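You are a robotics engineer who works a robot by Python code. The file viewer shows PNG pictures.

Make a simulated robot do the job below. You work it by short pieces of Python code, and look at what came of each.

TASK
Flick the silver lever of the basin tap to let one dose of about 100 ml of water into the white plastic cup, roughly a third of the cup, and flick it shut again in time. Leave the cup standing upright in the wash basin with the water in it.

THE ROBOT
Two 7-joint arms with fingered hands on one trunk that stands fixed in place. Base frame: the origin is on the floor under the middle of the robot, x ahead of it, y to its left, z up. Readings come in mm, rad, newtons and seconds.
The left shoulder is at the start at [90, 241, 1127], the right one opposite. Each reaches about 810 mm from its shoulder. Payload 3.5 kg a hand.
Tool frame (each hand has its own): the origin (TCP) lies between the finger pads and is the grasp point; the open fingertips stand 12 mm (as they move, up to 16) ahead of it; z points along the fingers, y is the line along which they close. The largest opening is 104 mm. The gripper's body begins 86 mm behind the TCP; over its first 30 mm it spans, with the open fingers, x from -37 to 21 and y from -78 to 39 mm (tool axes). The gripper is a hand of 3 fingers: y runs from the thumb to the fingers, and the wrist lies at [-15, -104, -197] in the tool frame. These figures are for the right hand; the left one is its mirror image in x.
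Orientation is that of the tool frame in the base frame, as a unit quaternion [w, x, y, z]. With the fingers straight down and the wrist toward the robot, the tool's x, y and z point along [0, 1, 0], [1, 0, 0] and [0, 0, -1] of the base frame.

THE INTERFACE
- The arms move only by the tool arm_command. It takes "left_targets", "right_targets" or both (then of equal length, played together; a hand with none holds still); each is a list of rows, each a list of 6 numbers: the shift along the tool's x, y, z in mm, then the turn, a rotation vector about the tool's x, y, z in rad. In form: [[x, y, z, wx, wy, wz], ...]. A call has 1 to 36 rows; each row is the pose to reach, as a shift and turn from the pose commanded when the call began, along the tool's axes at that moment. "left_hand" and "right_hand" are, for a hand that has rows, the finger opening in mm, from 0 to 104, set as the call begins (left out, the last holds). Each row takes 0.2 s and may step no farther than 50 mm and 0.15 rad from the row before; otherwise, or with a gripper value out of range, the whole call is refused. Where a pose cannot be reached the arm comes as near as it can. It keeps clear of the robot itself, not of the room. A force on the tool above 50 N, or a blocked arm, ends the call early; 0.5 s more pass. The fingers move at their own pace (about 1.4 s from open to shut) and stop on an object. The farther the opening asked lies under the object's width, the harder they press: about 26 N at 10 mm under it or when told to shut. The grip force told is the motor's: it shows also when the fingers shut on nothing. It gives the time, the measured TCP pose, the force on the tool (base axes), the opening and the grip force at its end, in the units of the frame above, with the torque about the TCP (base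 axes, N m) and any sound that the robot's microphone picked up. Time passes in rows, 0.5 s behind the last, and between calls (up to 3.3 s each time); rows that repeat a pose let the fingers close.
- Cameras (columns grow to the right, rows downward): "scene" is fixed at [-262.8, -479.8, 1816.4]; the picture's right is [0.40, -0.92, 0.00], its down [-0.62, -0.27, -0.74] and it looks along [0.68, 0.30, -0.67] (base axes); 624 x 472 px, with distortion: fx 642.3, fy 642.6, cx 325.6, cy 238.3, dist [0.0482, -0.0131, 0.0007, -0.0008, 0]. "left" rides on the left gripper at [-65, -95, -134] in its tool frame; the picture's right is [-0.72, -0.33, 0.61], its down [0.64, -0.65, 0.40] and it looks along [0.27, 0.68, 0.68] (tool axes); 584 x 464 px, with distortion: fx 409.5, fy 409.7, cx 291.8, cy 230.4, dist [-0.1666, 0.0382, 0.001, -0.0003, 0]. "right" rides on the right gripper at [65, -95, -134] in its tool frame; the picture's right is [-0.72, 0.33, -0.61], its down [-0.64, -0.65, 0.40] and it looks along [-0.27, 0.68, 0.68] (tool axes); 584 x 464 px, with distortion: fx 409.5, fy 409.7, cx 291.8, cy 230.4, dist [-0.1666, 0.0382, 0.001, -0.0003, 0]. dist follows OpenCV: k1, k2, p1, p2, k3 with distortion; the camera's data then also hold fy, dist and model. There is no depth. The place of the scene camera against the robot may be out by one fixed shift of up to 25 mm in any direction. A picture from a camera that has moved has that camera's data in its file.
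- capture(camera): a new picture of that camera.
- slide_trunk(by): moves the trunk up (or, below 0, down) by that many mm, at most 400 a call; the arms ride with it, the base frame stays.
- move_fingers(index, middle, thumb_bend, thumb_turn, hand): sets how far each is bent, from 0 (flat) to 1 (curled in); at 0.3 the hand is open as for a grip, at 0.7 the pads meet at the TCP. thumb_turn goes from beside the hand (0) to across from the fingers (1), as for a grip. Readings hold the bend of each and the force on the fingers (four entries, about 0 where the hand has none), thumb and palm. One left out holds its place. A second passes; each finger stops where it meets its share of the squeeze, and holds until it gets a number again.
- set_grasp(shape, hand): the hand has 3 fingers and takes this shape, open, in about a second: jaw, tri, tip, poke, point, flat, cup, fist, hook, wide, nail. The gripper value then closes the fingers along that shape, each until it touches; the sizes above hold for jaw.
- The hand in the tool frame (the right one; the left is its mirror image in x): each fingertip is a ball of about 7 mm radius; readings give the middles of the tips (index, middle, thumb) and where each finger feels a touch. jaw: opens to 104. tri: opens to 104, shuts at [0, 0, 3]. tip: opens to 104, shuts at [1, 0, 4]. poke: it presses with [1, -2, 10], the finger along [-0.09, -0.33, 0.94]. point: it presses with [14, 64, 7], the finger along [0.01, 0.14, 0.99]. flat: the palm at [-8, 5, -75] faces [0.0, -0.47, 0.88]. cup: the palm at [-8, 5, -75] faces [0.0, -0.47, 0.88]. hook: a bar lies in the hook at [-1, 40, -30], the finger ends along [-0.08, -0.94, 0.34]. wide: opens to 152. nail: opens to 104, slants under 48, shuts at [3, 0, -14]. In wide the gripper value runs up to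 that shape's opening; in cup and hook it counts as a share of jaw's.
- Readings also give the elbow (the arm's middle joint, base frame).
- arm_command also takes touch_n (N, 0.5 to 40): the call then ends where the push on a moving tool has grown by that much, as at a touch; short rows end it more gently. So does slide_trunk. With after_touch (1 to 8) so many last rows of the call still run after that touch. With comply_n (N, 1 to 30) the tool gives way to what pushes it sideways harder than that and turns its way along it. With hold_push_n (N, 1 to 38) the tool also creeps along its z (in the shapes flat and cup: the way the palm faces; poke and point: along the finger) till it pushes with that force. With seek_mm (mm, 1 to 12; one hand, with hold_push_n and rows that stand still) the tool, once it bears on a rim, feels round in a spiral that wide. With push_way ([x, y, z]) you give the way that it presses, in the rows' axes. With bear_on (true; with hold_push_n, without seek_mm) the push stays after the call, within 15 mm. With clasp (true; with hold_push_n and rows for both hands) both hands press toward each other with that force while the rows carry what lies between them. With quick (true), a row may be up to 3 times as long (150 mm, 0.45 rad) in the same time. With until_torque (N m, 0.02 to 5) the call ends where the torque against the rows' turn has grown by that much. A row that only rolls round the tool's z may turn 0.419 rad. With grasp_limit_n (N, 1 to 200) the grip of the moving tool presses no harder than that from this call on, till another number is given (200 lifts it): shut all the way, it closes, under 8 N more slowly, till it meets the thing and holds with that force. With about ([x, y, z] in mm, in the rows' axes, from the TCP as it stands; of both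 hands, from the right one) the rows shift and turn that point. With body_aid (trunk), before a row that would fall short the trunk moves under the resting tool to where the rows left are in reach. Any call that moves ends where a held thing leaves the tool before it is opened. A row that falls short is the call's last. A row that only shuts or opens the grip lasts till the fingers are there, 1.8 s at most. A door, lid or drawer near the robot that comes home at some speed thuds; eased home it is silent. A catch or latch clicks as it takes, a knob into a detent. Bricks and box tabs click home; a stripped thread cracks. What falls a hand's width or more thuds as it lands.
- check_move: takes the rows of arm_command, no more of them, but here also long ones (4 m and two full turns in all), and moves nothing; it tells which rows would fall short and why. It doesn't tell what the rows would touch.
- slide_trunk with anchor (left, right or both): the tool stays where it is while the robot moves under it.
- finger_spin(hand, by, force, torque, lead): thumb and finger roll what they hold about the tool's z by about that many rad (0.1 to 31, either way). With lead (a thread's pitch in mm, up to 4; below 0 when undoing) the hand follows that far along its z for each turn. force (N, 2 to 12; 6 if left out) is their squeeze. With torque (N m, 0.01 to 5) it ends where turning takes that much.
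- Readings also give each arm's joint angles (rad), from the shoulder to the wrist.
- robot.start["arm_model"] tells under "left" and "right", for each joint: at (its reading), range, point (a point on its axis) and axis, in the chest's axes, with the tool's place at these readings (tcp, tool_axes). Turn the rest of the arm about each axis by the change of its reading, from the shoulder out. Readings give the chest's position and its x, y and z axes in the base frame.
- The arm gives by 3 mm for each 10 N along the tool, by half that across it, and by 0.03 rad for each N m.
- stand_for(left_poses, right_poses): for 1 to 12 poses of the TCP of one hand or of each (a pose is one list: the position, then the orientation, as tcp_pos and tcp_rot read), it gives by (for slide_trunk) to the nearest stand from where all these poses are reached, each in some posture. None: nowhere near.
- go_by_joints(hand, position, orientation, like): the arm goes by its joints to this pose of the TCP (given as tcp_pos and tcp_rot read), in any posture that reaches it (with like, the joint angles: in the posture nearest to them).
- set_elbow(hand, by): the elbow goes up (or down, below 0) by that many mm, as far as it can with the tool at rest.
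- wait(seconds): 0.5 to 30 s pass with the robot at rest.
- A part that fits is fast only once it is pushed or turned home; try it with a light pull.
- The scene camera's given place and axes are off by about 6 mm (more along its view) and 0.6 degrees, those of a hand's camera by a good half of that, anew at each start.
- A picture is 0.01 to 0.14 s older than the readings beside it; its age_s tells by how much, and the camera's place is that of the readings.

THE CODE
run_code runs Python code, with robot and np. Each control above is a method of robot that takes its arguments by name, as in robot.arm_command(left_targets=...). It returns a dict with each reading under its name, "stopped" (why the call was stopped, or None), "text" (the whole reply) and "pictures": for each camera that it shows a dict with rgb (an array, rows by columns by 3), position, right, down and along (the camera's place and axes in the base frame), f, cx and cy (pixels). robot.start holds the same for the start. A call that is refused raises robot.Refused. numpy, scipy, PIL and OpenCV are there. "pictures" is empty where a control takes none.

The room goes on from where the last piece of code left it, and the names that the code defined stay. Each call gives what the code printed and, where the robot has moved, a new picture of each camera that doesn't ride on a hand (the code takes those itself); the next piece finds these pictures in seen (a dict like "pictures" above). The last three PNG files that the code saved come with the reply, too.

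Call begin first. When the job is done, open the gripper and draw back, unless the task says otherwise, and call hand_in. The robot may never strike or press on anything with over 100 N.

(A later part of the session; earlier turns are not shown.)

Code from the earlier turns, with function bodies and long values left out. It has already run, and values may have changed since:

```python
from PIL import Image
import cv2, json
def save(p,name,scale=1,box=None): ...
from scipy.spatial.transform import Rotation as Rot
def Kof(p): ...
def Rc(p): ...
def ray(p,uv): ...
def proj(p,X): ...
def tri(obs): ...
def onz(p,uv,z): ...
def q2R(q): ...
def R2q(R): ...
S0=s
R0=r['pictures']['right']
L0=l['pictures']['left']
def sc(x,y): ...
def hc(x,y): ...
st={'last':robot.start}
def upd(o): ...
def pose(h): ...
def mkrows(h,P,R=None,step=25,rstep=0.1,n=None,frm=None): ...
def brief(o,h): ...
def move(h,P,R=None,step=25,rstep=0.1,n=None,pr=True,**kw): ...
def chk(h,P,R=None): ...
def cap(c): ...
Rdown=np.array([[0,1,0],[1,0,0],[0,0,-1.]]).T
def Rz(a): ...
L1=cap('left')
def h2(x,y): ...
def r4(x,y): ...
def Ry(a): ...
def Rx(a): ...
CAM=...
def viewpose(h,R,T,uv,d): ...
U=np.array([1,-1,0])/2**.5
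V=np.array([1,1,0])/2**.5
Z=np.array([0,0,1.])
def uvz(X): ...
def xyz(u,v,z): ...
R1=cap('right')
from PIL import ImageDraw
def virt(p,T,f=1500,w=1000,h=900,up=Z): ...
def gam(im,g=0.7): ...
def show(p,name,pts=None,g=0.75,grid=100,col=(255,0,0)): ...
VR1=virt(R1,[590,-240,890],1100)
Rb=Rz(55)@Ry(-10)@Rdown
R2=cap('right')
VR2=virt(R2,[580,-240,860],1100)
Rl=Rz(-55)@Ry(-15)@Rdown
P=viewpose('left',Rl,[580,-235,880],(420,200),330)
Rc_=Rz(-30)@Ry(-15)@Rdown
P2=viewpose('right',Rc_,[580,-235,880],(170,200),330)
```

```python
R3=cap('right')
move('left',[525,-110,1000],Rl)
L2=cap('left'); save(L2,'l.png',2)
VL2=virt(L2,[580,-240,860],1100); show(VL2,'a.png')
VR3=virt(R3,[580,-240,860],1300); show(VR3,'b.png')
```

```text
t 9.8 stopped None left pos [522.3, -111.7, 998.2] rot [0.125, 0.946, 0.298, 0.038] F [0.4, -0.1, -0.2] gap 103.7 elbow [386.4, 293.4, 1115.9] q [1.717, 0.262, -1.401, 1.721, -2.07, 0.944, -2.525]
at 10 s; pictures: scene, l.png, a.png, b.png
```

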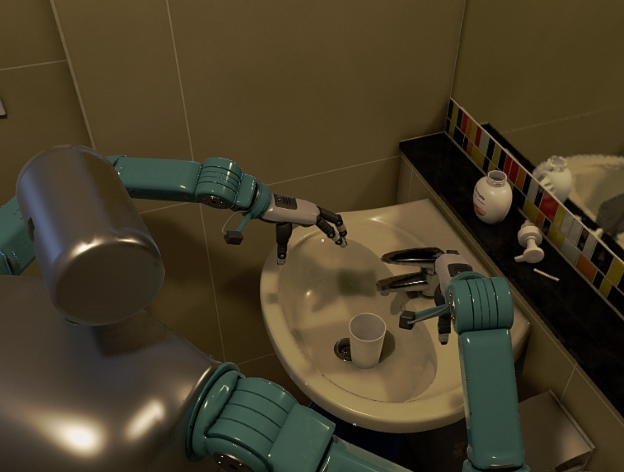

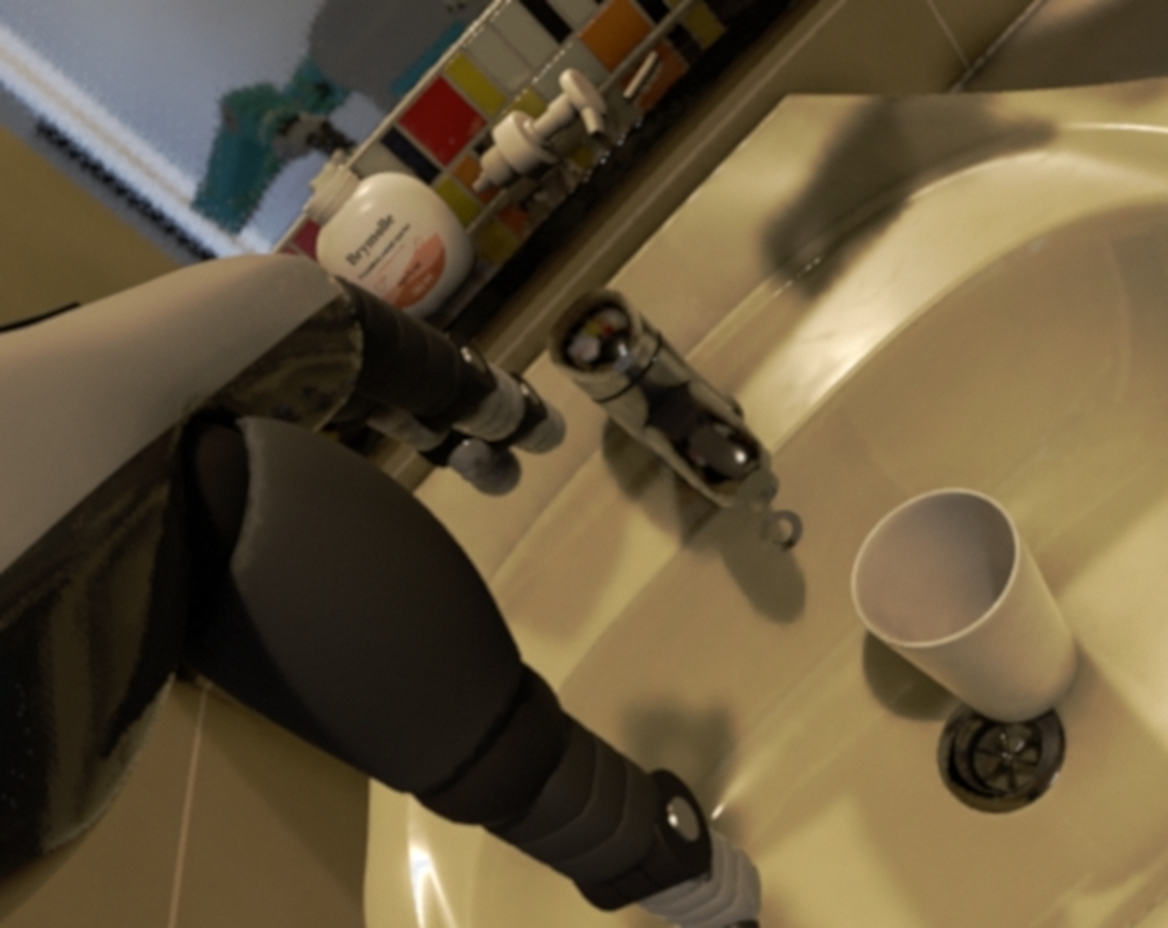

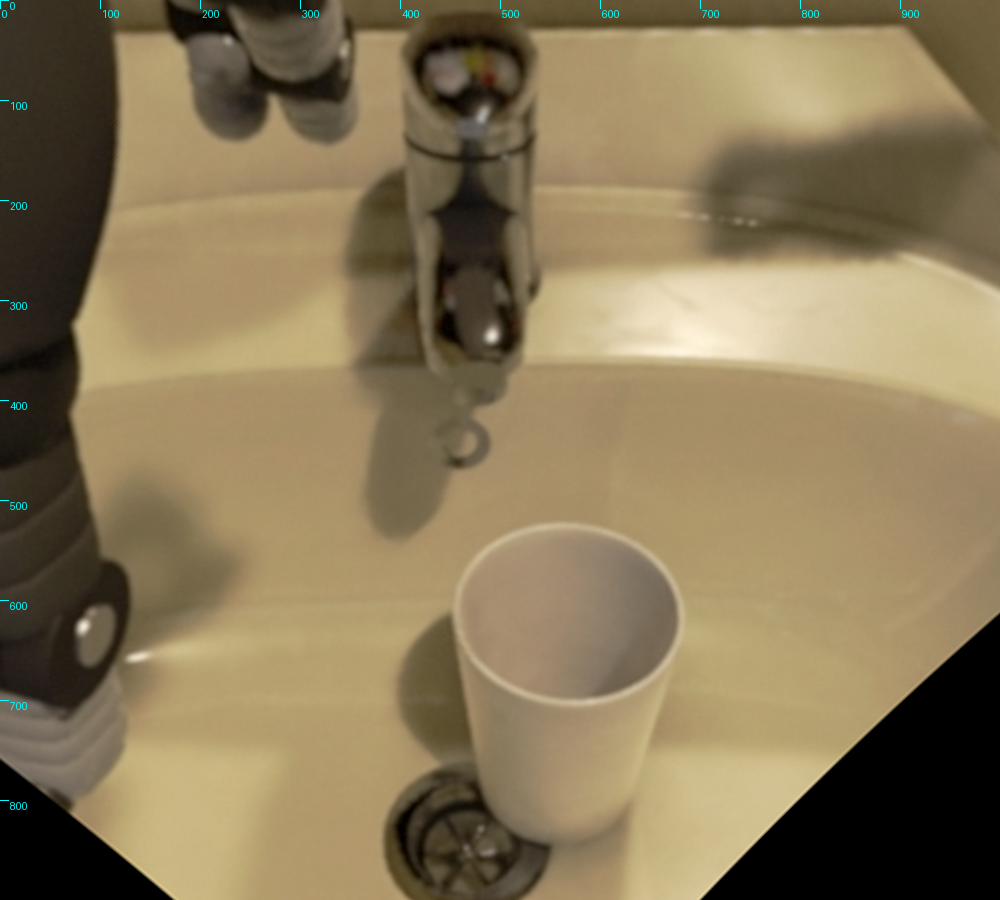

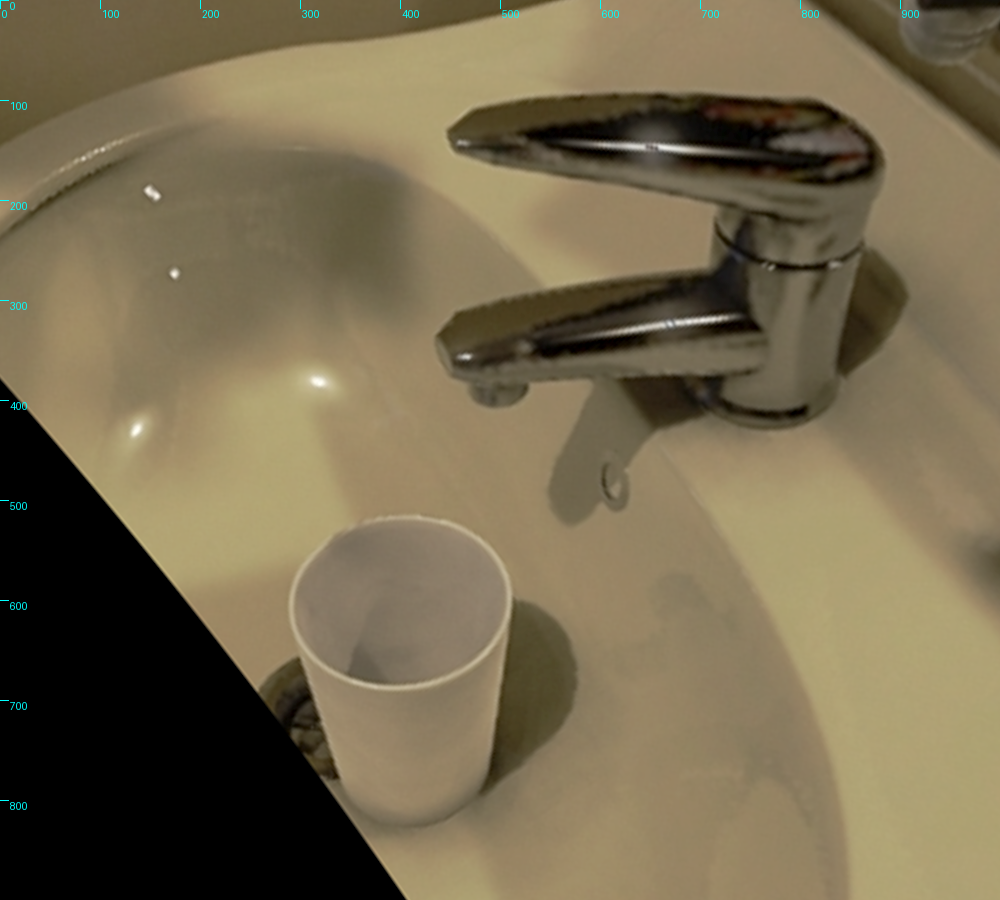

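```python
from scipy.optimize import least_squares
from scipy.ndimage import map_coordinates, gaussian_filter
def circ(c,r,n=72,tilt=(0,0)):
    t=np.linspace(0,2*np.pi,n,endpoint=False); P=np.c_[r*np.cos(t),r*np.sin(t),0*t]
    return np.array(c)+P@Rot.from_rotvec([tilt[0],tilt[1],0]).as_matrix().T
def ridge(p,c,r,w=5,n=72):
    g=gaussian_filter(p['rgb'].astype(float).mean(2),0.6)
    uv=proj(p,circ(c,r,n)); tg=np.roll(uv,-1,0)-np.roll(uv,1,0); tg/=np.linalg.norm(tg,axis=1)[:,None]; nr=np.c_[tg[:,1],-tg[:,0]]
    out=[];ss=np.arange(-w,w+.01,0.1)
    for a,b in zip(uv,nr):
        if not(6<a[0]<g.shape[1]-6 and 6<a[1]<g.shape[0]-6): continue
        f=lambda o: map_coordinates(g,[a[1]+(ss+o)*b[1],a[0]+(ss+o)*b[0]],order=3,mode='nearest') 
        m=f(0); v_=np.minimum(m-f(2),m-f(-2))+0.5*(2*m-f(2)-f(-2))
        i=np.argmax(v_)
        if v_[i]>4: out.append(a+ss[i]*b)
    return np.array(out)
def cdist(p,pts,c,r,tilt=(0,0)):
    uv=proj(p,circ(c,r,180,tilt)); d=np.linalg.norm(pts[:,None]-uv[None],axis=2); i=d.argmin(1)
    tg=uv[(i+1)%180]-uv[i-1]; tg/=np.linalg.norm(tg,axis=1)[:,None]; e=pts-uv[i]
    return e[:,0]*tg[:,1]-e[:,1]*tg[:,0]
X,e=tri([(VR1,(363,675)),(VR2,(371,588)),(VR3,(402,602)),(VL2,(569,613)),(R0,r4(178,537)),(L1,h2(923,495))]);print(X,e)
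views={'R0':R0,'R1':R1,'R2':R2,'R3':R3,'L1':L1,'L2':L2}
rp={k:ridge(p,X,35) for k,p in views.items()}
for ks in [['R0','R1','R2','R3'],['L1','L2'],list(views)]:
    f=lambda x: np.concatenate([cdist(views[k],rp[k],x[:3],x[3]) for k in ks])
    s_=least_squares(f,np.r_[X,35],loss='soft_l1',f_scale=0.5); print(ks,s_.x,uvz(s_.x[:3]),np.median(abs(s_.fun)))
for n,o in [('aerator',[(VR1,(487,468)),(VR2,(509,379)),(VR3,(498,388)),(VL2,(478,385))]),('overflow',[(VR1,(617,607)),(VR2,(646,523)),(VR3,(614,481)),(VL2,(463,442))]),('levertip',[(VR1,(440,190)),(VR2,(460,70)),(VR3,(450,137)),(VL2,(470,125))]),('spouttip',[(VR1,(432,420)),(VR2,(449,325)),(VR3,(443,352)),(VL2,(475,370))]),('drain',[(VL2,(468,842)),(L1,h2(947,603)),(L0,hc(874,441))])]:
    Xx,e=tri(o); print(n,Xx,uvz(Xx),e)
```

```text
[ 535.091 -224.558  826.263] [0.61  1.081 1.57  0.966 1.802 2.302]
['R0', 'R1', 'R2', 'R3'] [ 536.968 -222.14   825.034   36.245] [536.771 222.617 825.034] 0.42054093767506845
['L1', 'L2'] [ 538.855 -228.746  823.914   36.582] [542.776 219.281 823.914] 0.16357421508228492
['R0', 'R1', 'R2', 'R3', 'L1', 'L2'] [ 534.79  -224.817  829.366   35.772] [537.123 219.183 829.366] 0.8673489608137441
aerator [ 586.387 -237.635  883.359] [582.671 246.605 883.359] [0.621 0.933 1.652 1.606]
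overflow [ 625.145 -268.387  814.157] [631.822 252.266 814.157] [0.935 0.775 1.368 2.45 ]
levertip [ 578.363 -227.604  977.089] [569.905 248.024 977.089] [0.365 1.173 1.658 1.364]
spouttip [ 574.787 -224.559  903.039] [565.222 247.649 903.039] [0.334 0.96  1.737 1.605]
drain [ 543.063 -180.817  732.219] [511.86  256.146 732.219] [2.144 0.862 2.961]
at 10 s; pictures: none, as the robot has not moved
```

```python
# bundle adjustment of the camera mounts (offset in camera axes)
def adj(p,x):
    M=Rc(p); M2=Rot.from_rotvec(x[3:]).as_matrix()@M
    return dict(p,position=np.array(p['position'])+M.T@x[:3],right=M2[0],down=M2[1],along=M2[2])
def back(vp,p,uv):
    o,d=ray(vp,uv); return proj(p,o+d*300)[0]
views['L0']=L0; views['S0']=S0
PT={'aerator':[('R1',back(VR1,R1,(487,468))),('R2',back(VR2,R2,(509,379))),('R3',back(VR3,R3,(498,388))),('L2',back(VL2,L2,(478,385))),('R0',r4(380,368))],
 'overflow':[('R1',back(VR1,R1,(617,607))),('R2',back(VR2,R2,(646,523))),('R3',back(VR3,R3,(614,481))),('L2',back(VL2,L2,(463,442))),('R0',r4(471,479)),('S0',sc(611,553))],
 'levertip':[('R1',back(VR1,R1,(440,190))),('R2',back(VR2,R2,(460,70))),('R3',back(VR3,R3,(450,137))),('L2',back(VL2,L2,(470,125))),('R0',r4(436,137))],
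 'spouttip':[('R1',back(VR1,R1,(432,420))),('R2',back(VR2,R2,(449,325))),('R3',back(VR3,R3,(443,352))),('L2',back(VL2,L2,(475,370))),('R0',r4(335,315))],
 'drain':[('L2',back(VL2,L2,(468,842))),('L1',h2(947,603)),('S0',sc(380,718))],
 'cornerL':[('R0',hc(332,66)),('L0',hc(665,124)),('S0',sc(712,115)),('R1',h2(510,385))],
 'cornerR':[('R0',hc(437,433)),('L1',h2(857,77)),('L2',h2(787,95))],
 'ledge':[('L0',hc(517,117)),('S0',(400,143)),('R1',h2(616,312))],
 'bottle':[('L1',h2(464,141)),('R0',hc(512,90)),('S0',sc(988,22))]}
rp['S0']=ridge(S0,X,36,w=6)
names=list(PT); X0=[tri([(views[k],uv) for k,uv in PT[n]])[0] for n in names]
vk=list(views)
def unpack(x):
    m={'R':x[0:6],'L':x[6:12],'S':x[12:18]}
    return {k:adj(views[k],m[k[0]]) for k in vk},x[18:24],x[24:].reshape(-1,3)
def fun(x):
    vv,c,P=unpack(x); res=[x[0:3]/2.5,x[3:6]/0.005,x[6:9]/2.5,x[9:12]/0.005,x[12:15]/12,x[15:18]/0.01]
    for k in rp: res.append(cdist(vv[k],rp[k],c[:3],c[3],c[4:6])/1.5)
    for n,Pp in zip(names,P):
        for k,uv in PT[n]: res.append((proj(vv[k],Pp)[0]-uv)/1.0)
    return np.concatenate(res)
x0=np.r_[np.zeros(18),X,36,0,0,np.ravel(X0)]
sb=least_squares(fun,x0,loss='soft_l1',x_scale=np.r_[[1,1,1,.003,.003,.003]*3,1,1,1,1,.01,.01,np.ones(3*len(names))])
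vv,c,P=unpack(sb.x); MNT={'right':sb.x[:6],'left':sb.x[6:12],'scene':sb.x[12:18]}
print(MNT); print('cup',c,uvz(c[:3]))
for n,Pp in zip(names,P): print(n,Pp,uvz(Pp),[np.round(np.linalg.norm(proj(vv[k],Pp)[0]-uv),1) for k,uv in PT[n]])
for k in rp: print(k,np.median(abs(cdist(vv[k],rp[k],c[:3],c[3],c[4:6]))))
cup0=c.copy()
ims=[]
for k in ['R0','R2','R3','L2']:
    vp=virt(vv[k],c[:3]-[0,0,45],1500,500,600)
    show(vp,'t.png',np.r_[circ(c[:3],c[3],36,c[4:6]),circ(c[:3]-[0,0,95],28,36)]); ims.append(np.array(Image.open('t.png')))
Image.fromarray(np.vstack([np.hstack(ims[:2]),np.hstack(ims[2:])])).save('a.png')
```

```text
{'right': array([-1.956, -0.081, -0.904, -0.003, -0.006,  0.007]), 'left': array([ 0.029,  0.383,  0.206,  0.007, -0.003,  0.001]), 'scene': array([ 1.831,  4.474, 19.909, -0.004,  0.001,  0.02 ])}
cup [ 535.717 -223.566  827.394   35.895    0.006   -0.01 ] [536.895 220.724 827.394]
aerator [ 587.339 -236.416  882.239] [582.483 248.14  882.239] [np.float64(1.2), np.float64(0.1), np.float64(0.9), np.float64(0.3), np.float64(1.2)]
overflow [ 627.074 -267.248  812.484] [632.381 254.436 812.484] [np.float64(0.3), np.float64(0.3), np.float64(0.1), np.float64(0.2), np.float64(0.3), np.float64(0.8)]
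levertip [ 578.688 -226.012  976.588] [569.009 249.38  976.588] [np.float64(0.7), np.float64(0.5), np.float64(1.3), np.float64(0.2), np.float64(0.2)]
spouttip [ 575.525 -223.289  902.091] [564.847 249.069 902.091] [np.float64(0.8), np.float64(0.2), np.float64(1.1), np.float64(0.4), np.float64(0.5)]
drain [ 540.058 -179.006  730.299] [508.455 255.302 730.299] [np.float64(0.5), np.float64(0.7), np.float64(0.9)]
cornerL [ 852.113 -230.054  923.753] [765.208 439.862 923.753] [np.float64(4.4), np.float64(0.5), np.float64(2.2), np.float64(48.0)]
cornerR [ 597.108 -512.945  912.719] [784.926  59.512 912.719] [np.float64(0.3), np.float64(3.5), np.float64(0.9)]
ledge [ 978.434 -123.348  960.522] [779.077 604.636 960.522] [np.float64(3.7), np.float64(0.3), np.float64(1.6)]
bottle [ 786.094 -372.551 1073.339] [ 819.286  292.419 1073.339] [np.float64(1.0), np.float64(0.4), np.float64(0.9)]
R0 0.3387889445122852
R1 0.2987299453480928
R2 0.07575678412143688
R3 0.677274509452729
L1 0.1606304267913466
L2 0.17398564919909304
S0 0.12225930473362596
at 10 s; pictures: t.png, a.png
```

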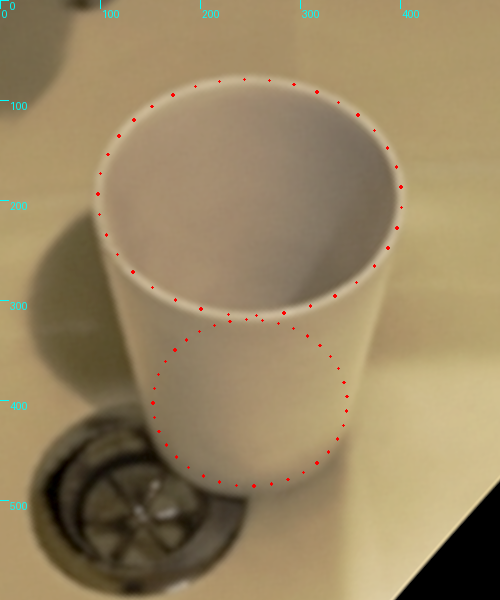

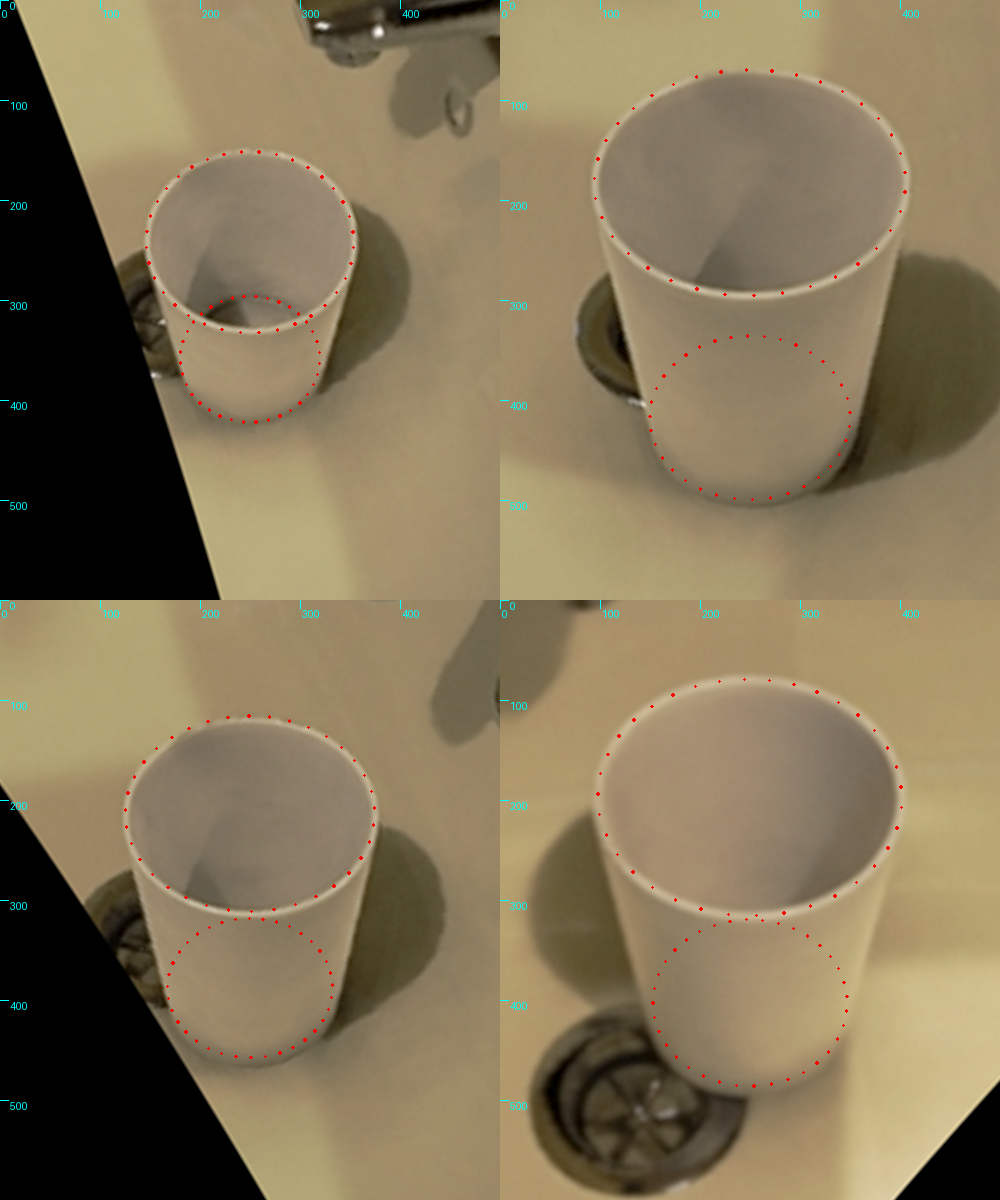

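```python
def ortho(p,O,e1,e2,w,h,s=3):
    jj,ii=np.meshgrid(np.arange(w*s),np.arange(h*s)); Pp=O+jj[...,None]/s*e1+ii[...,None]/s*e2
    uv=proj(p,Pp.reshape(-1,3)).reshape(h*s,w*s,2).astype(np.float32)
    return cv2.remap(p['rgb'],uv[...,0],uv[...,1],cv2.INTER_CUBIC)
ims=[]
for k in ['R0','R2','R3','L1','L2','S0']:
    im=gam(ortho(vv[k],xyz(680,330,730),-V,-U,160,200,3)); im=Image.fromarray(im); d=ImageDraw.Draw(im)
    for u_ in range(480,681,20):
        for v_ in range(170,331,20):
            x_,y_=(330-v_)*3,(680-u_)*3; d.ellipse([x_-1,y_-1,x_+1,y_+1],fill=(255,0,0))
        d.text((2,(680-u_)*3),str(u_),fill=(0,255,255))
    d.text((200,2),k,fill=(255,255,255)); ims.append(np.array(im))
Image.fromarray(np.vstack([np.hstack(ims[:3]),np.hstack(ims[3:])])).save('a.png')
```

```text
at 10 s; pictures: a.png
```

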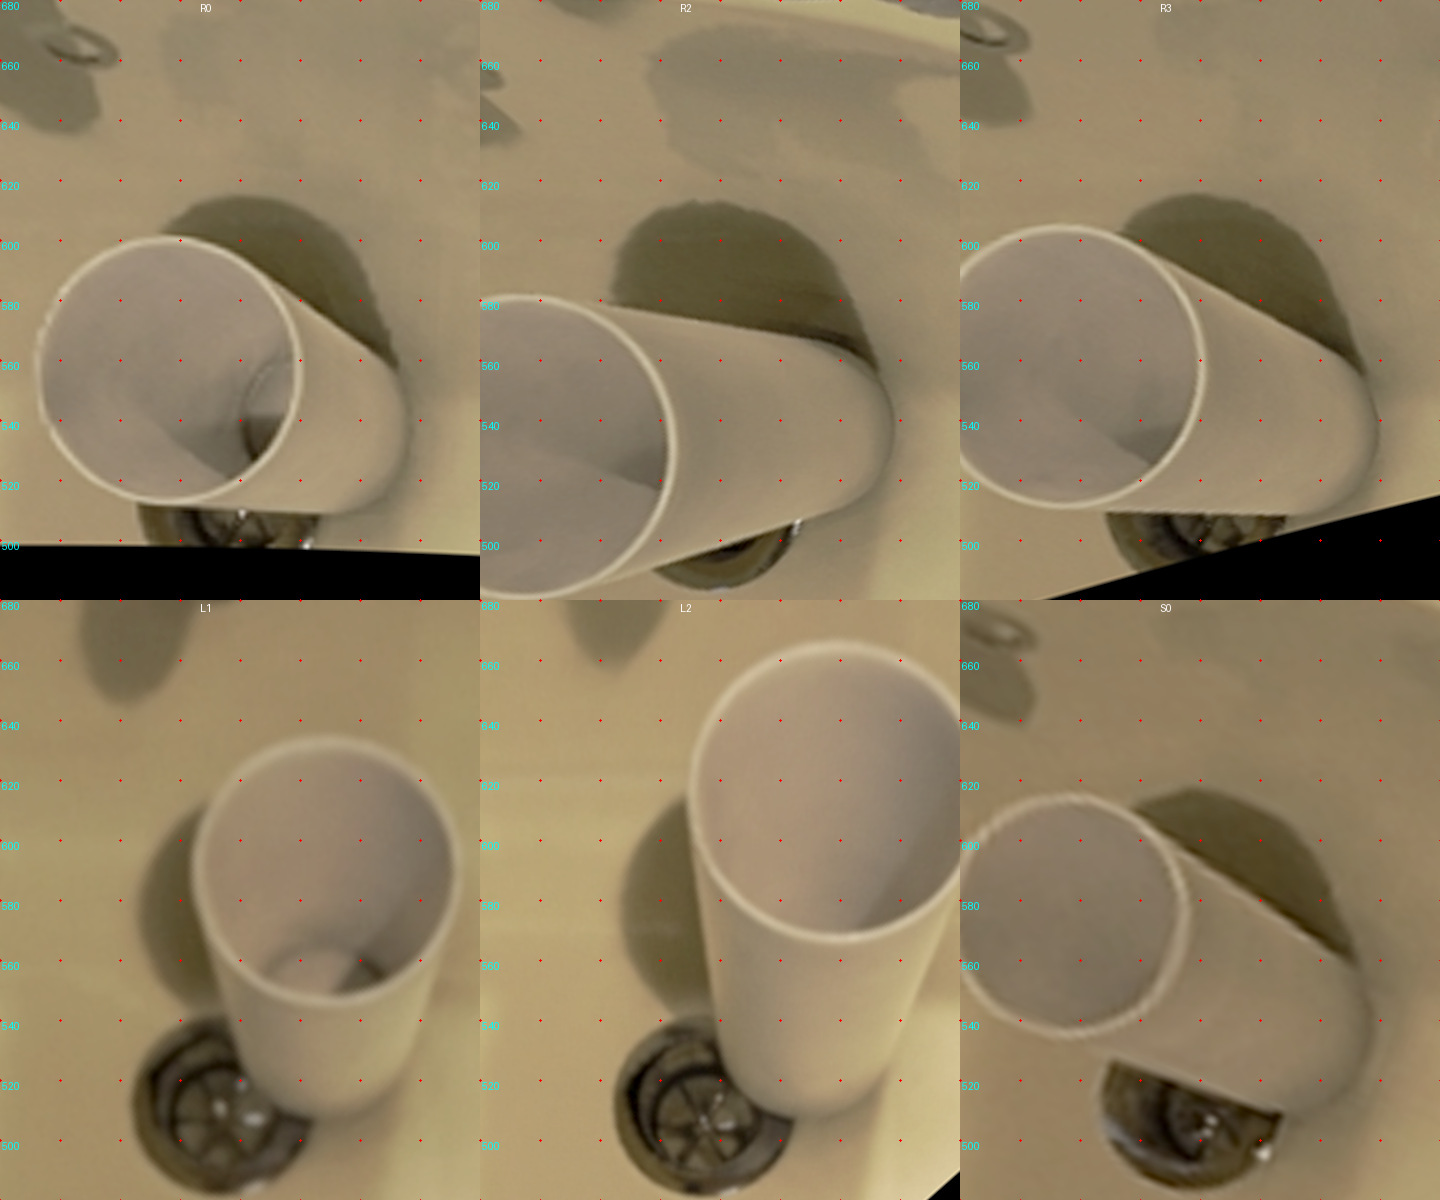

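```python
def orthogrid(k,z,u0=800,v0=560,w=600,h=500,s=1):
    p=vv[k] if isinstance(k,str) else k
    im=Image.fromarray(gam(ortho(p,xyz(u0,v0,z),-V,-U,w,h,s))); d=ImageDraw.Draw(im)
    for u_ in range(u0-h,u0+1,50):
        for v_ in range(v0-w-10,v0+1,50):
            x_,y_=(v0-v_)*s,(u0-u_)*s; d.ellipse([x_-1,y_-1,x_+1,y_+1],fill=(255,0,0))
            if u_==u0: d.text((x_,2),str(v_),fill=(0,255,255))
        d.text((2,(u0-u_)*s),str(u_),fill=(0,255,255))
    return np.array(im)
ims=[orthogrid(k,865) for k in ['S0','L1','R2','L0']]
Image.fromarray(np.vstack([np.hstack(ims[:2]),np.hstack(ims[2:])])).save('a.png')
def prof(p,v=250,s=5):
    im=Image.fromarray(gam(ortho(p,xyz(540,v,1020),U,-Z,190,180,s))); d=ImageDraw.Draw(im)
    for u_ in range(540,731,10):
        for z_ in range(840,1021,10):
            x_,y_=(u_-540)*s,(1020-z_)*s; d.ellipse([x_-1,y_-1,x_+1,y_+1],fill=(255,0,0))
            if u_==540: d.text((2,y_),str(z_),fill=(0,255,255))
        d.text(((u_-540)*s,2),str(u_),fill=(0,255,255))
    return im
prof(vv['R1']).save('b.png')
for sec in [0.5,0.5,0.5,1,1,2,2]:
    o=upd(robot.wait(seconds=sec)); print(sec,o['t'],o['left_ft_force'],o['left_torque'],o['right_ft_force'],o['left_tcp_pos'])
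print(o['text'])
```

```text
0.5 10.3 [-0.5, -0.6, 0.9] [0.0, -0.01, 0.0] [0.6, -0.1, -0.2] [522.3, -111.5, 998.5]
0.5 10.8 [-0.3, -0.1, 0.7] [0.0, -0.02, 0.01] [-0.3, -0.1, 0.2] [522.4, -111.4, 998.6]
0.5 11.3 [-0.5, 0.5, 0.4] [0.01, 0.05, -0.01] [0.0, -0.1, 0.5] [522.3, -111.4, 998.5]
1 12.3 [-0.2, -0.5, -0.2] [0.0, 0.03, 0.0] [-0.2, -0.1, -0.4] [522.3, -111.4, 998.5]
1 13.3 [0.2, -0.7, -0.1] [0.03, 0.02, 0.0] [0.8, -0.4, 0.0] [522.3, -111.4, 998.5]
2 15.3 [-0.5, -0.5, -0.7] [-0.02, -0.01, 0.01] [-0.6, -0.6, 0.5] [522.3, -111.4, 998.5]
2 17.3 [0.5, 0.8, 0.0] [0.01, 0.03, 0.01] [0.0, -0.6, -0.1] [522.3, -111.4, 998.5]
t: 17.3
left_tcp_pos: [522.3, -111.4, 998.5]
left_tcp_rot: [0.124, 0.945, 0.299, 0.038]
left_ft_force: [0.5, 0.8, 0.0]
left_mean force: [-0.06, 0.19, 0.05]
left_torque: [0.01, 0.03, 0.01]
left_finger_gap: 103.7
left_grip_force: 0.0
left_shape: jaw
left_bend: [0.3, 0.3, 0.3, 0.97]
left_finger forces: [0.0, 0.1, 0.1, 0.0, 0.0, 0.0]
left_fingertips: [[-5.3, 57.7, 2.7], [11.5, 59.2, 4.2], [-0.2, -59.2, 1.5]]
left_joint angles: [1.719, 0.262, -1.4, 1.723, -2.07, 0.946, -2.525]
left_elbow: [386.4, 293.4, 1115.9]
right_tcp_pos: [440.6, -377.5, 1060.3]
right_tcp_rot: [0.075, 0.569, 0.812, 0.108]
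right_ft_force: [0.0, -0.6, -0.1]
right_mean force: [-0.07, -0.1, -0.02]
right_torque: [-0.03, 0.02, 0.0]
right_finger_gap: 104.0
right_grip_force: 0.0
right_shape: jaw
right_bend: [0.3, 0.3, 0.3, 0.97]
right_finger forces: [0.0, 0.0, 0.1, 0.0, 0.0, 0.0]
right_fingertips: [[6.1, 57.6, 3.0], [-10.2, 59.5, 4.8], [0.5, -58.6, 1.0]]
right_joint angles: [0.298, 1.143, 0.597, 2.225, 1.454, -1.48, 0.15]
right_elbow: [124.3, -523.1, 1020.7]
trunk travel left (down, up): [-225.0, 529.0]
chest position: [69.8, 0.1, 1131.6]
chest axes: [[0.9809, 0.0, -0.1948], [0.0, 1.0, 0.0], [0.1948, 0.0, 0.9809]]
at 17 s; pictures: scene, a.png, b.png
```

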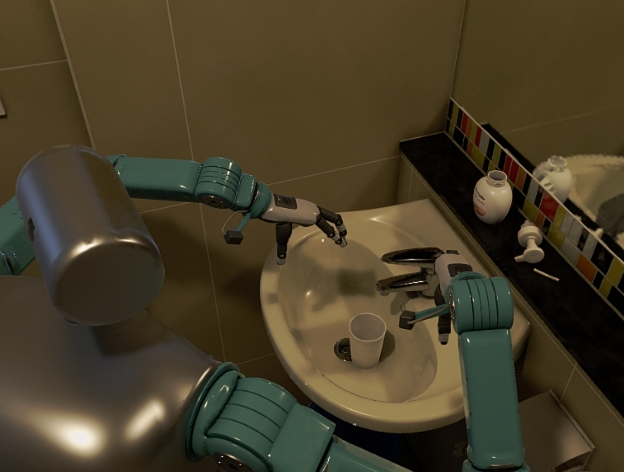

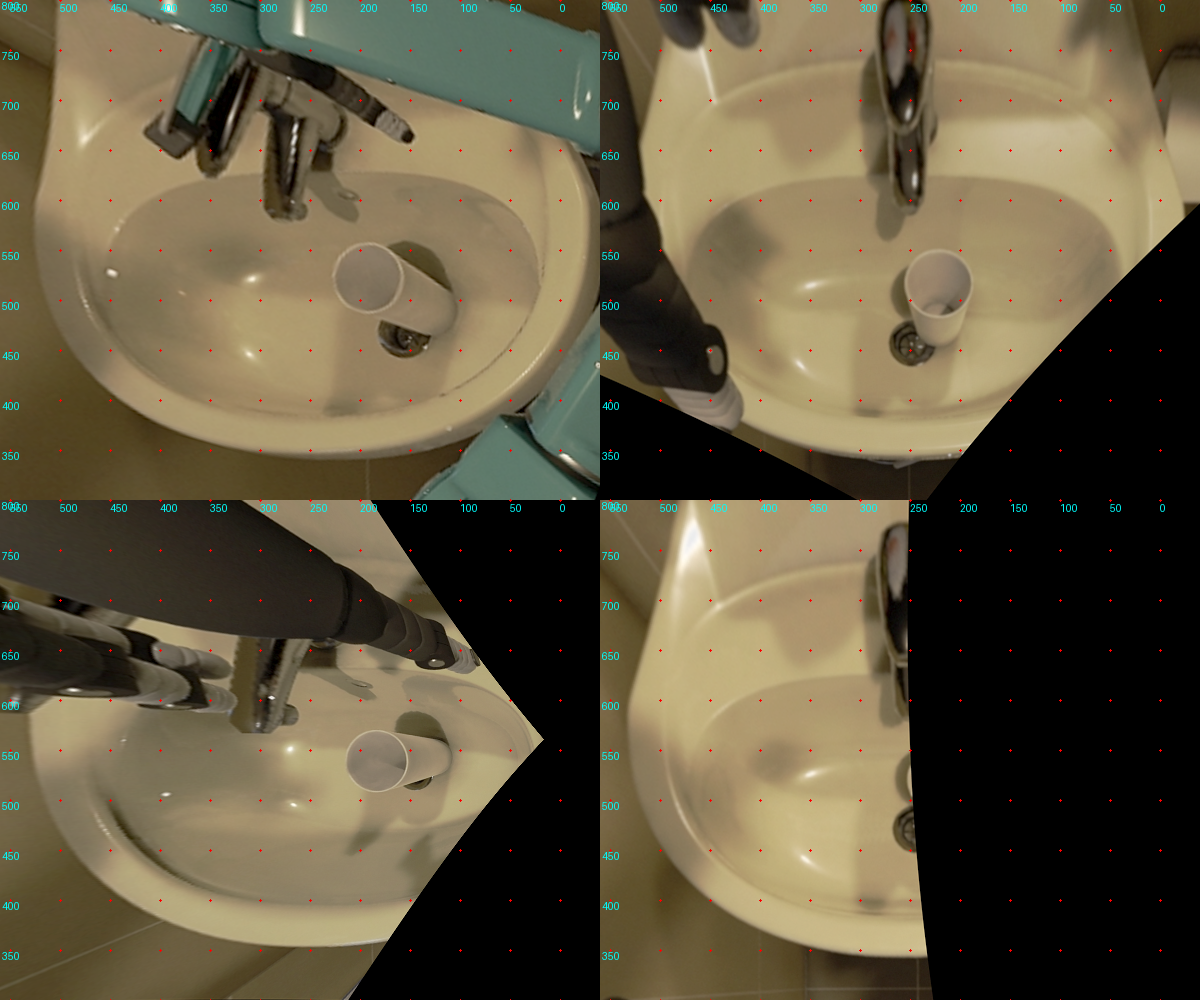

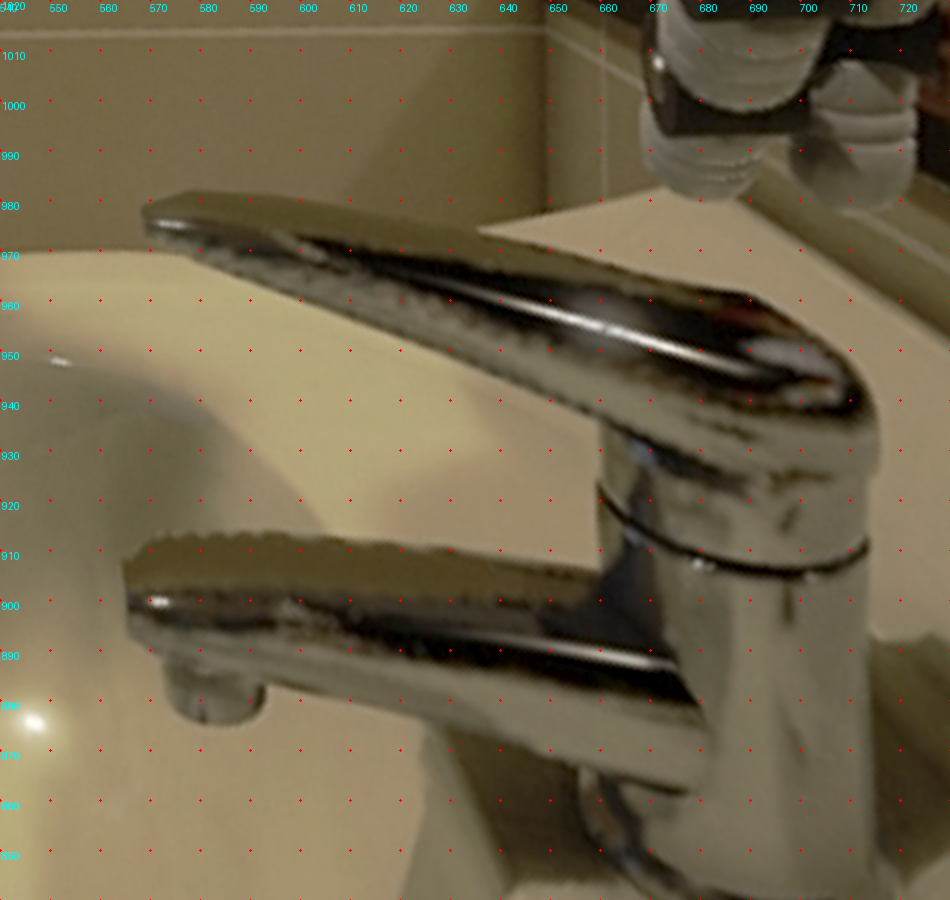

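```python
Rg=Rz(0)@Rx(-45)@Rdown
cupc=cup0[:3].copy()
G=cupc-[0,0,30]
def pts(h,P,R):
    sx=1 if h=='right' else -1
    for n,t in [('wrist',[-15*sx,-104,-197]),('cam',[65*sx,-95,-134]),('thumb',[0,-60,2]),('fing',[0,60,2]),('palmtop',[24*sx,0,-86]),('bodylow',[-37*sx,-78,-116]),('bodylow2',[-37*sx,39,-86])]:
        print(n,uvz(P+R@np.array(t)).round(0),end='; ')
    print()
pts('left',G,Rg)
H=xyz(578,249,G[2]+20); pts('left',H,Rg)
pre=G-Rg[:,2]*110+[0,0,40]
print(pre,uvz(pre))
print(robot.stand_for(left_poses=[list(G)+R2q(Rg),list(H)+R2q(Rg),list(pre)+R2q(Rg)])['text'])
chk('left',pre,Rg);chk('left',G,Rg);chk('left',H,Rg)
for sec in [0.5]*6+[1]*6:
    o=upd(robot.wait(seconds=sec)); print(sec,o['left_mean force'],o['right_mean force'])
```

```text
wrist [357. 253. 926.]; cam [435. 188. 938.]; thumb [495. 177. 796.]; fing [580. 262. 796.]; palmtop [506. 252. 875.]; bodylow [405. 242. 853.]; bodylow2 [503. 310. 832.]; 
wrist [398. 281. 946.]; cam [476. 216. 958.]; thumb [537. 206. 816.]; fing [621. 290. 816.]; palmtop [547. 280. 895.]; bodylow [446. 270. 873.]; bodylow2 [544. 338. 852.]; 
[ 535.717 -145.785  915.176] [481.895 275.724 915.176]
by: -200.0
every row is in reach
left fingertips at the last pose, as now bent (base frame): [[595.0, -153.0, 919.0], [596.0, -141.0, 906.0], [478.0, -147.0, 915.0]]
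every row is in reach
left fingertips at the last pose, as now bent (base frame): [[595.0, -231.0, 801.0], [596.0, -219.0, 789.0], [478.0, -225.0, 798.0]]
every row is in reach
left fingertips at the last pose, as now bent (base frame): [[644.0, -240.0, 821.0], [645.0, -229.0, 809.0], [527.0, -235.0, 818.0]]
0.5 [0.28, -0.38, 0.04] [0.13, -0.13, 0.13]
0.5 [0.07, -0.12, 0.29] [-0.19, -0.13, -0.06]
0.5 [0.04, 0.02, 0.09] [0.06, -0.32, 0.18]
0.5 [-0.28, 0.15, 0.01] [-0.12, -0.5, -0.36]
0.5 [-0.11, 0.49, 0.47] [0.07, -0.39, -0.05]
0.5 [0.23, 0.0, 0.2] [0.0, -0.03, -0.23]
1 [0.0, -0.06, 0.06] [-0.34, 0.07, -0.18]
1 [-0.06, 0.08, 0.16] [-0.12, 0.09, 0.16]
1 [0.17, 0.17, 0.0] [0.2, -0.14, 0.12]
1 [0.14, -0.28, -0.26] [-0.08, 0.05, -0.08]
1 [0.04, -0.3, 0.18] [0.15, -0.25, -0.21]
1 [0.0, 0.17, 0.16] [0.24, 0.02, -0.05]
at 26 s; pictures: scene
```

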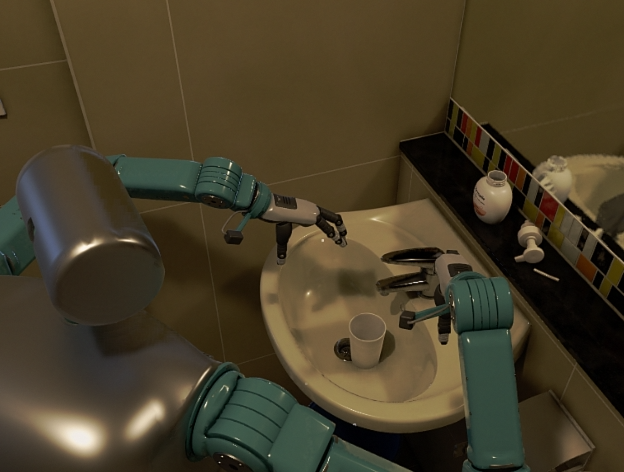

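```python
def camat(h,P,R):
    c=CAM[h]; return dict(c,position=P+R@c['position'],right=R@c['right'],down=R@c['down'],along=R@c['along'])
ims=[]
for th,az in [(45,0),(35,-15),(40,-20),(45,-25)]:
    Rg=Rz(az)@Rx(-th)@Rdown
    print(th,az); pts('left',G,Rg); pts('left',H,Rg)
    cm=camat('left',G,Rg); cm['rgb']=L2['rgb']
    show(cm,'t.png',np.r_[circ(cupc,35),circ(cupc-[0,0,57],30.5),circ(cupc-[0,0,95],27.5)],grid=0); ims.append(np.array(Image.open('t.png')))
Image.fromarray(np.vstack([np.hstack(ims[:2]),np.hstack(ims[2:])])).save('a.png')
import os; os.remove('t.png')
```

```text
45 0
wrist [357. 253. 926.]; cam [435. 188. 938.]; thumb [495. 177. 796.]; fing [580. 262. 796.]; palmtop [506. 252. 875.]; bodylow [405. 242. 853.]; bodylow2 [503. 310. 832.]; 
wrist [398. 281. 946.]; cam [476. 216. 958.]; thumb [537. 206. 816.]; fing [621. 290. 816.]; palmtop [547. 280. 895.]; bodylow [446. 270. 873.]; bodylow2 [544. 338. 852.]; 
35 -15
wrist [384. 277. 950.]; cam [443. 194. 944.]; thumb [486. 190. 796.]; fing [589. 250. 796.]; palmtop [522. 246. 882.]; bodylow [421. 266. 871.]; bodylow2 [531. 309. 847.]; 
wrist [425. 305. 970.]; cam [484. 222. 964.]; thumb [527. 218. 816.]; fing [631. 278. 816.]; palmtop [563. 275. 902.]; bodylow [462. 294. 891.]; bodylow2 [572. 337. 867.]; 
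40 -20
wrist [384. 302. 939.]; cam [435. 214. 942.]; thumb [483. 194. 796.]; fing [592. 245. 796.]; palmtop [521. 254. 879.]; bodylow [423. 281. 862.]; bodylow2 [537. 313. 839.]; 
wrist [425. 330. 959.]; cam [477. 242. 962.]; thumb [524. 222. 816.]; fing [633. 273. 816.]; palmtop [562. 282. 899.]; bodylow [464. 309. 882.]; bodylow2 [578. 341. 859.]; 
45 -25
wrist [388. 326. 926.]; cam [431. 234. 938.]; thumb [481. 199. 796.]; fing [594. 240. 796.]; palmtop [522. 262. 875.]; bodylow [427. 296. 853.]; bodylow2 [544. 316. 832.]; 
wrist [429. 354. 946.]; cam [472. 262. 958.]; thumb [522. 227. 816.]; fing [635. 268. 816.]; palmtop [563. 290. 895.]; bodylow [468. 324. 873.]; bodylow2 [585. 344. 852.];
at 26 s; pictures: a.png
```

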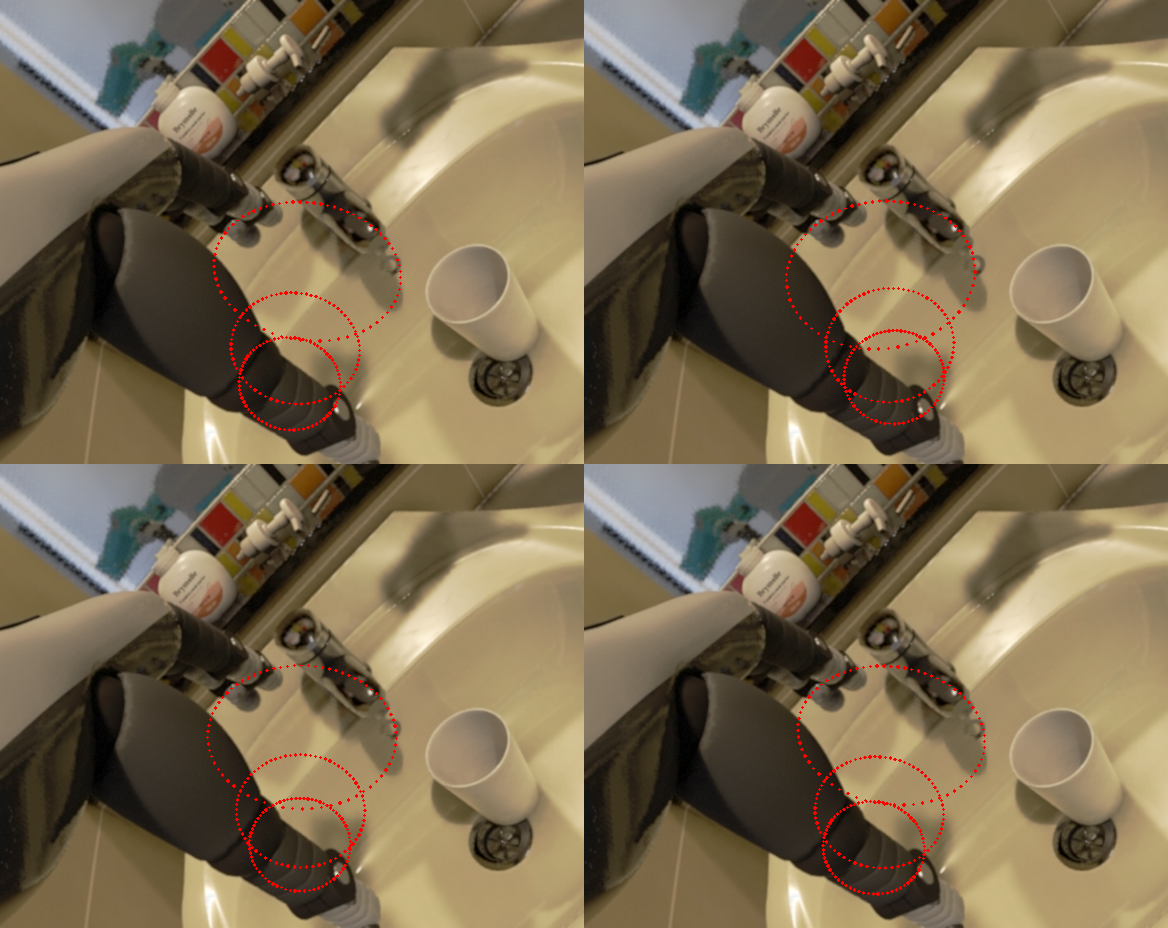

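```python
Rg=Rz(-10)@Rx(-40)@Rdown
pre=G-Rg[:,2]*120+[0,0,20]
print(uvz(pre)); pts('left',pre,Rg); pts('left',G,Rg)
p0,_=pose('left')
move('left',[pre[0]-10,pre[1]+10,985],Rg,step=20,rstep=0.08)
move('left',pre,Rg,step=15)
def capa(c,settle=0):
    if settle: upd(robot.wait(seconds=settle))
    return adj(cap(c),MNT[c])
L3=capa('left',0.5); R4=capa('right')
show(L3,'l.png',circ(cupc,36),grid=0); show(R4,'r.png',circ(cupc,36),grid=0)
```

```text
[492.652 283.909 909.319]
wrist [ 328.  337. 1051.]; cam [ 394.  259. 1054.]; thumb [444. 248. 908.]; fing [543. 317. 908.]; palmtop [471. 314. 991.]; bodylow [370. 323. 974.]; bodylow2 [477. 375. 951.]; 
wrist [372. 274. 939.]; cam [438. 196. 942.]; thumb [488. 185. 796.]; fing [587. 254. 796.]; palmtop [516. 251. 879.]; bodylow [414. 260. 862.]; bodylow2 [521. 312. 839.]; 
t 29.3 stopped None left pos [540.5, -136.5, 986.1] rot [0.22, 0.72, 0.603, -0.264] F [-0.6, 0.0, -0.1] gap 103.7 elbow [383.2, 276.7, 1055.2] q [1.492, 0.208, -1.241, 1.663, -2.264, 1.049, -1.644]
t 30.9 stopped None left pos [549.5, -148.2, 910.1] rot [0.219, 0.721, 0.603, -0.263] F [0.7, 0.4, -0.6] gap 103.7 elbow [372.1, 267.6, 1016.7] q [1.37, 0.176, -1.321, 1.557, -2.386, 0.902, -1.66]
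at 31 s; pictures: scene, l.png, r.png
```

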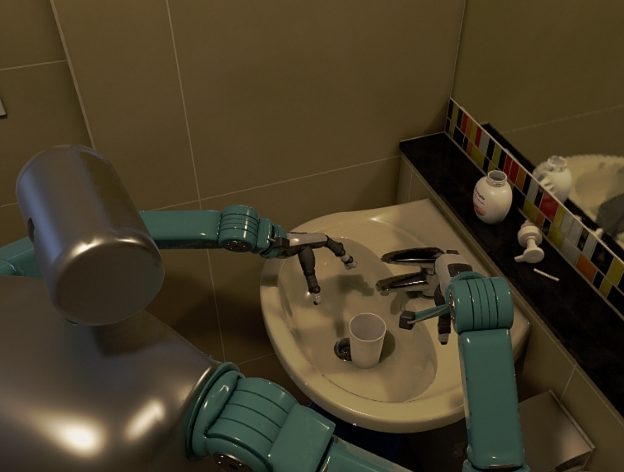

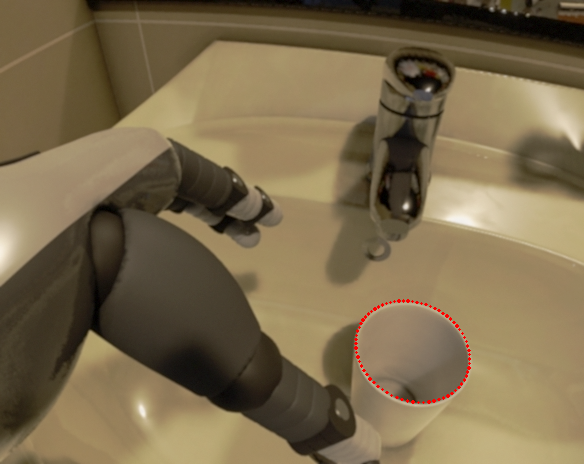

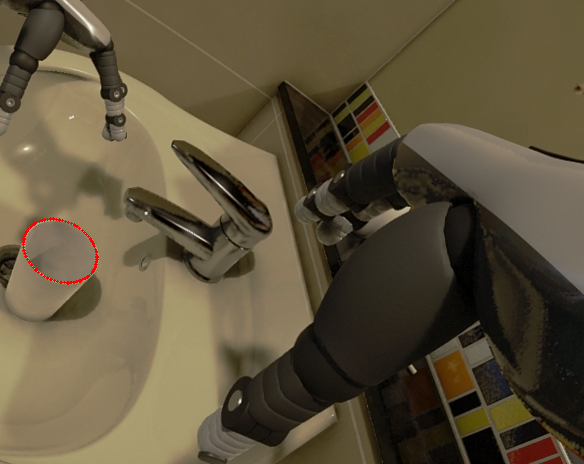

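```python
move('left',G-Rg[:,2]*55+[0,0,5],Rg,step=10,touch_n=6)
L4=capa('left',0.5)
o=move('left',G,Rg,step=5,touch_n=4)
L5=capa('left',0.5); R5=capa('right')
print(st['last']['left_finger forces'])
show(L4,'a.png',circ(cupc,36),grid=0);show(L5,'l.png',circ(cupc,36),grid=0); show(virt(R5,cupc,1000,800,700),'r.png',circ(cupc,36),grid=0)
```

```text
t 35.1 stopped None left pos [543.3, -189.2, 843.9] rot [0.222, 0.72, 0.604, -0.26] F [0.3, -0.7, -0.8] gap 103.7 elbow [358.7, 222.8, 988.1] q [1.265, 0.04, -1.386, 1.374, -2.536, 0.792, -1.623]
t 38.4 stopped None left pos [535.1, -224.7, 797.6] rot [0.222, 0.72, 0.604, -0.26] F [0.4, -0.6, 0.1] gap 103.7 elbow [355.8, 188.5, 984.7] q [1.274, -0.084, -1.546, 1.175, -2.597, 0.646, -1.489]
[0.0, 0.0, 0.1, 0.0, 0.0, 0.0]
at 39 s; pictures: scene, a.png, l.png, r.png
```

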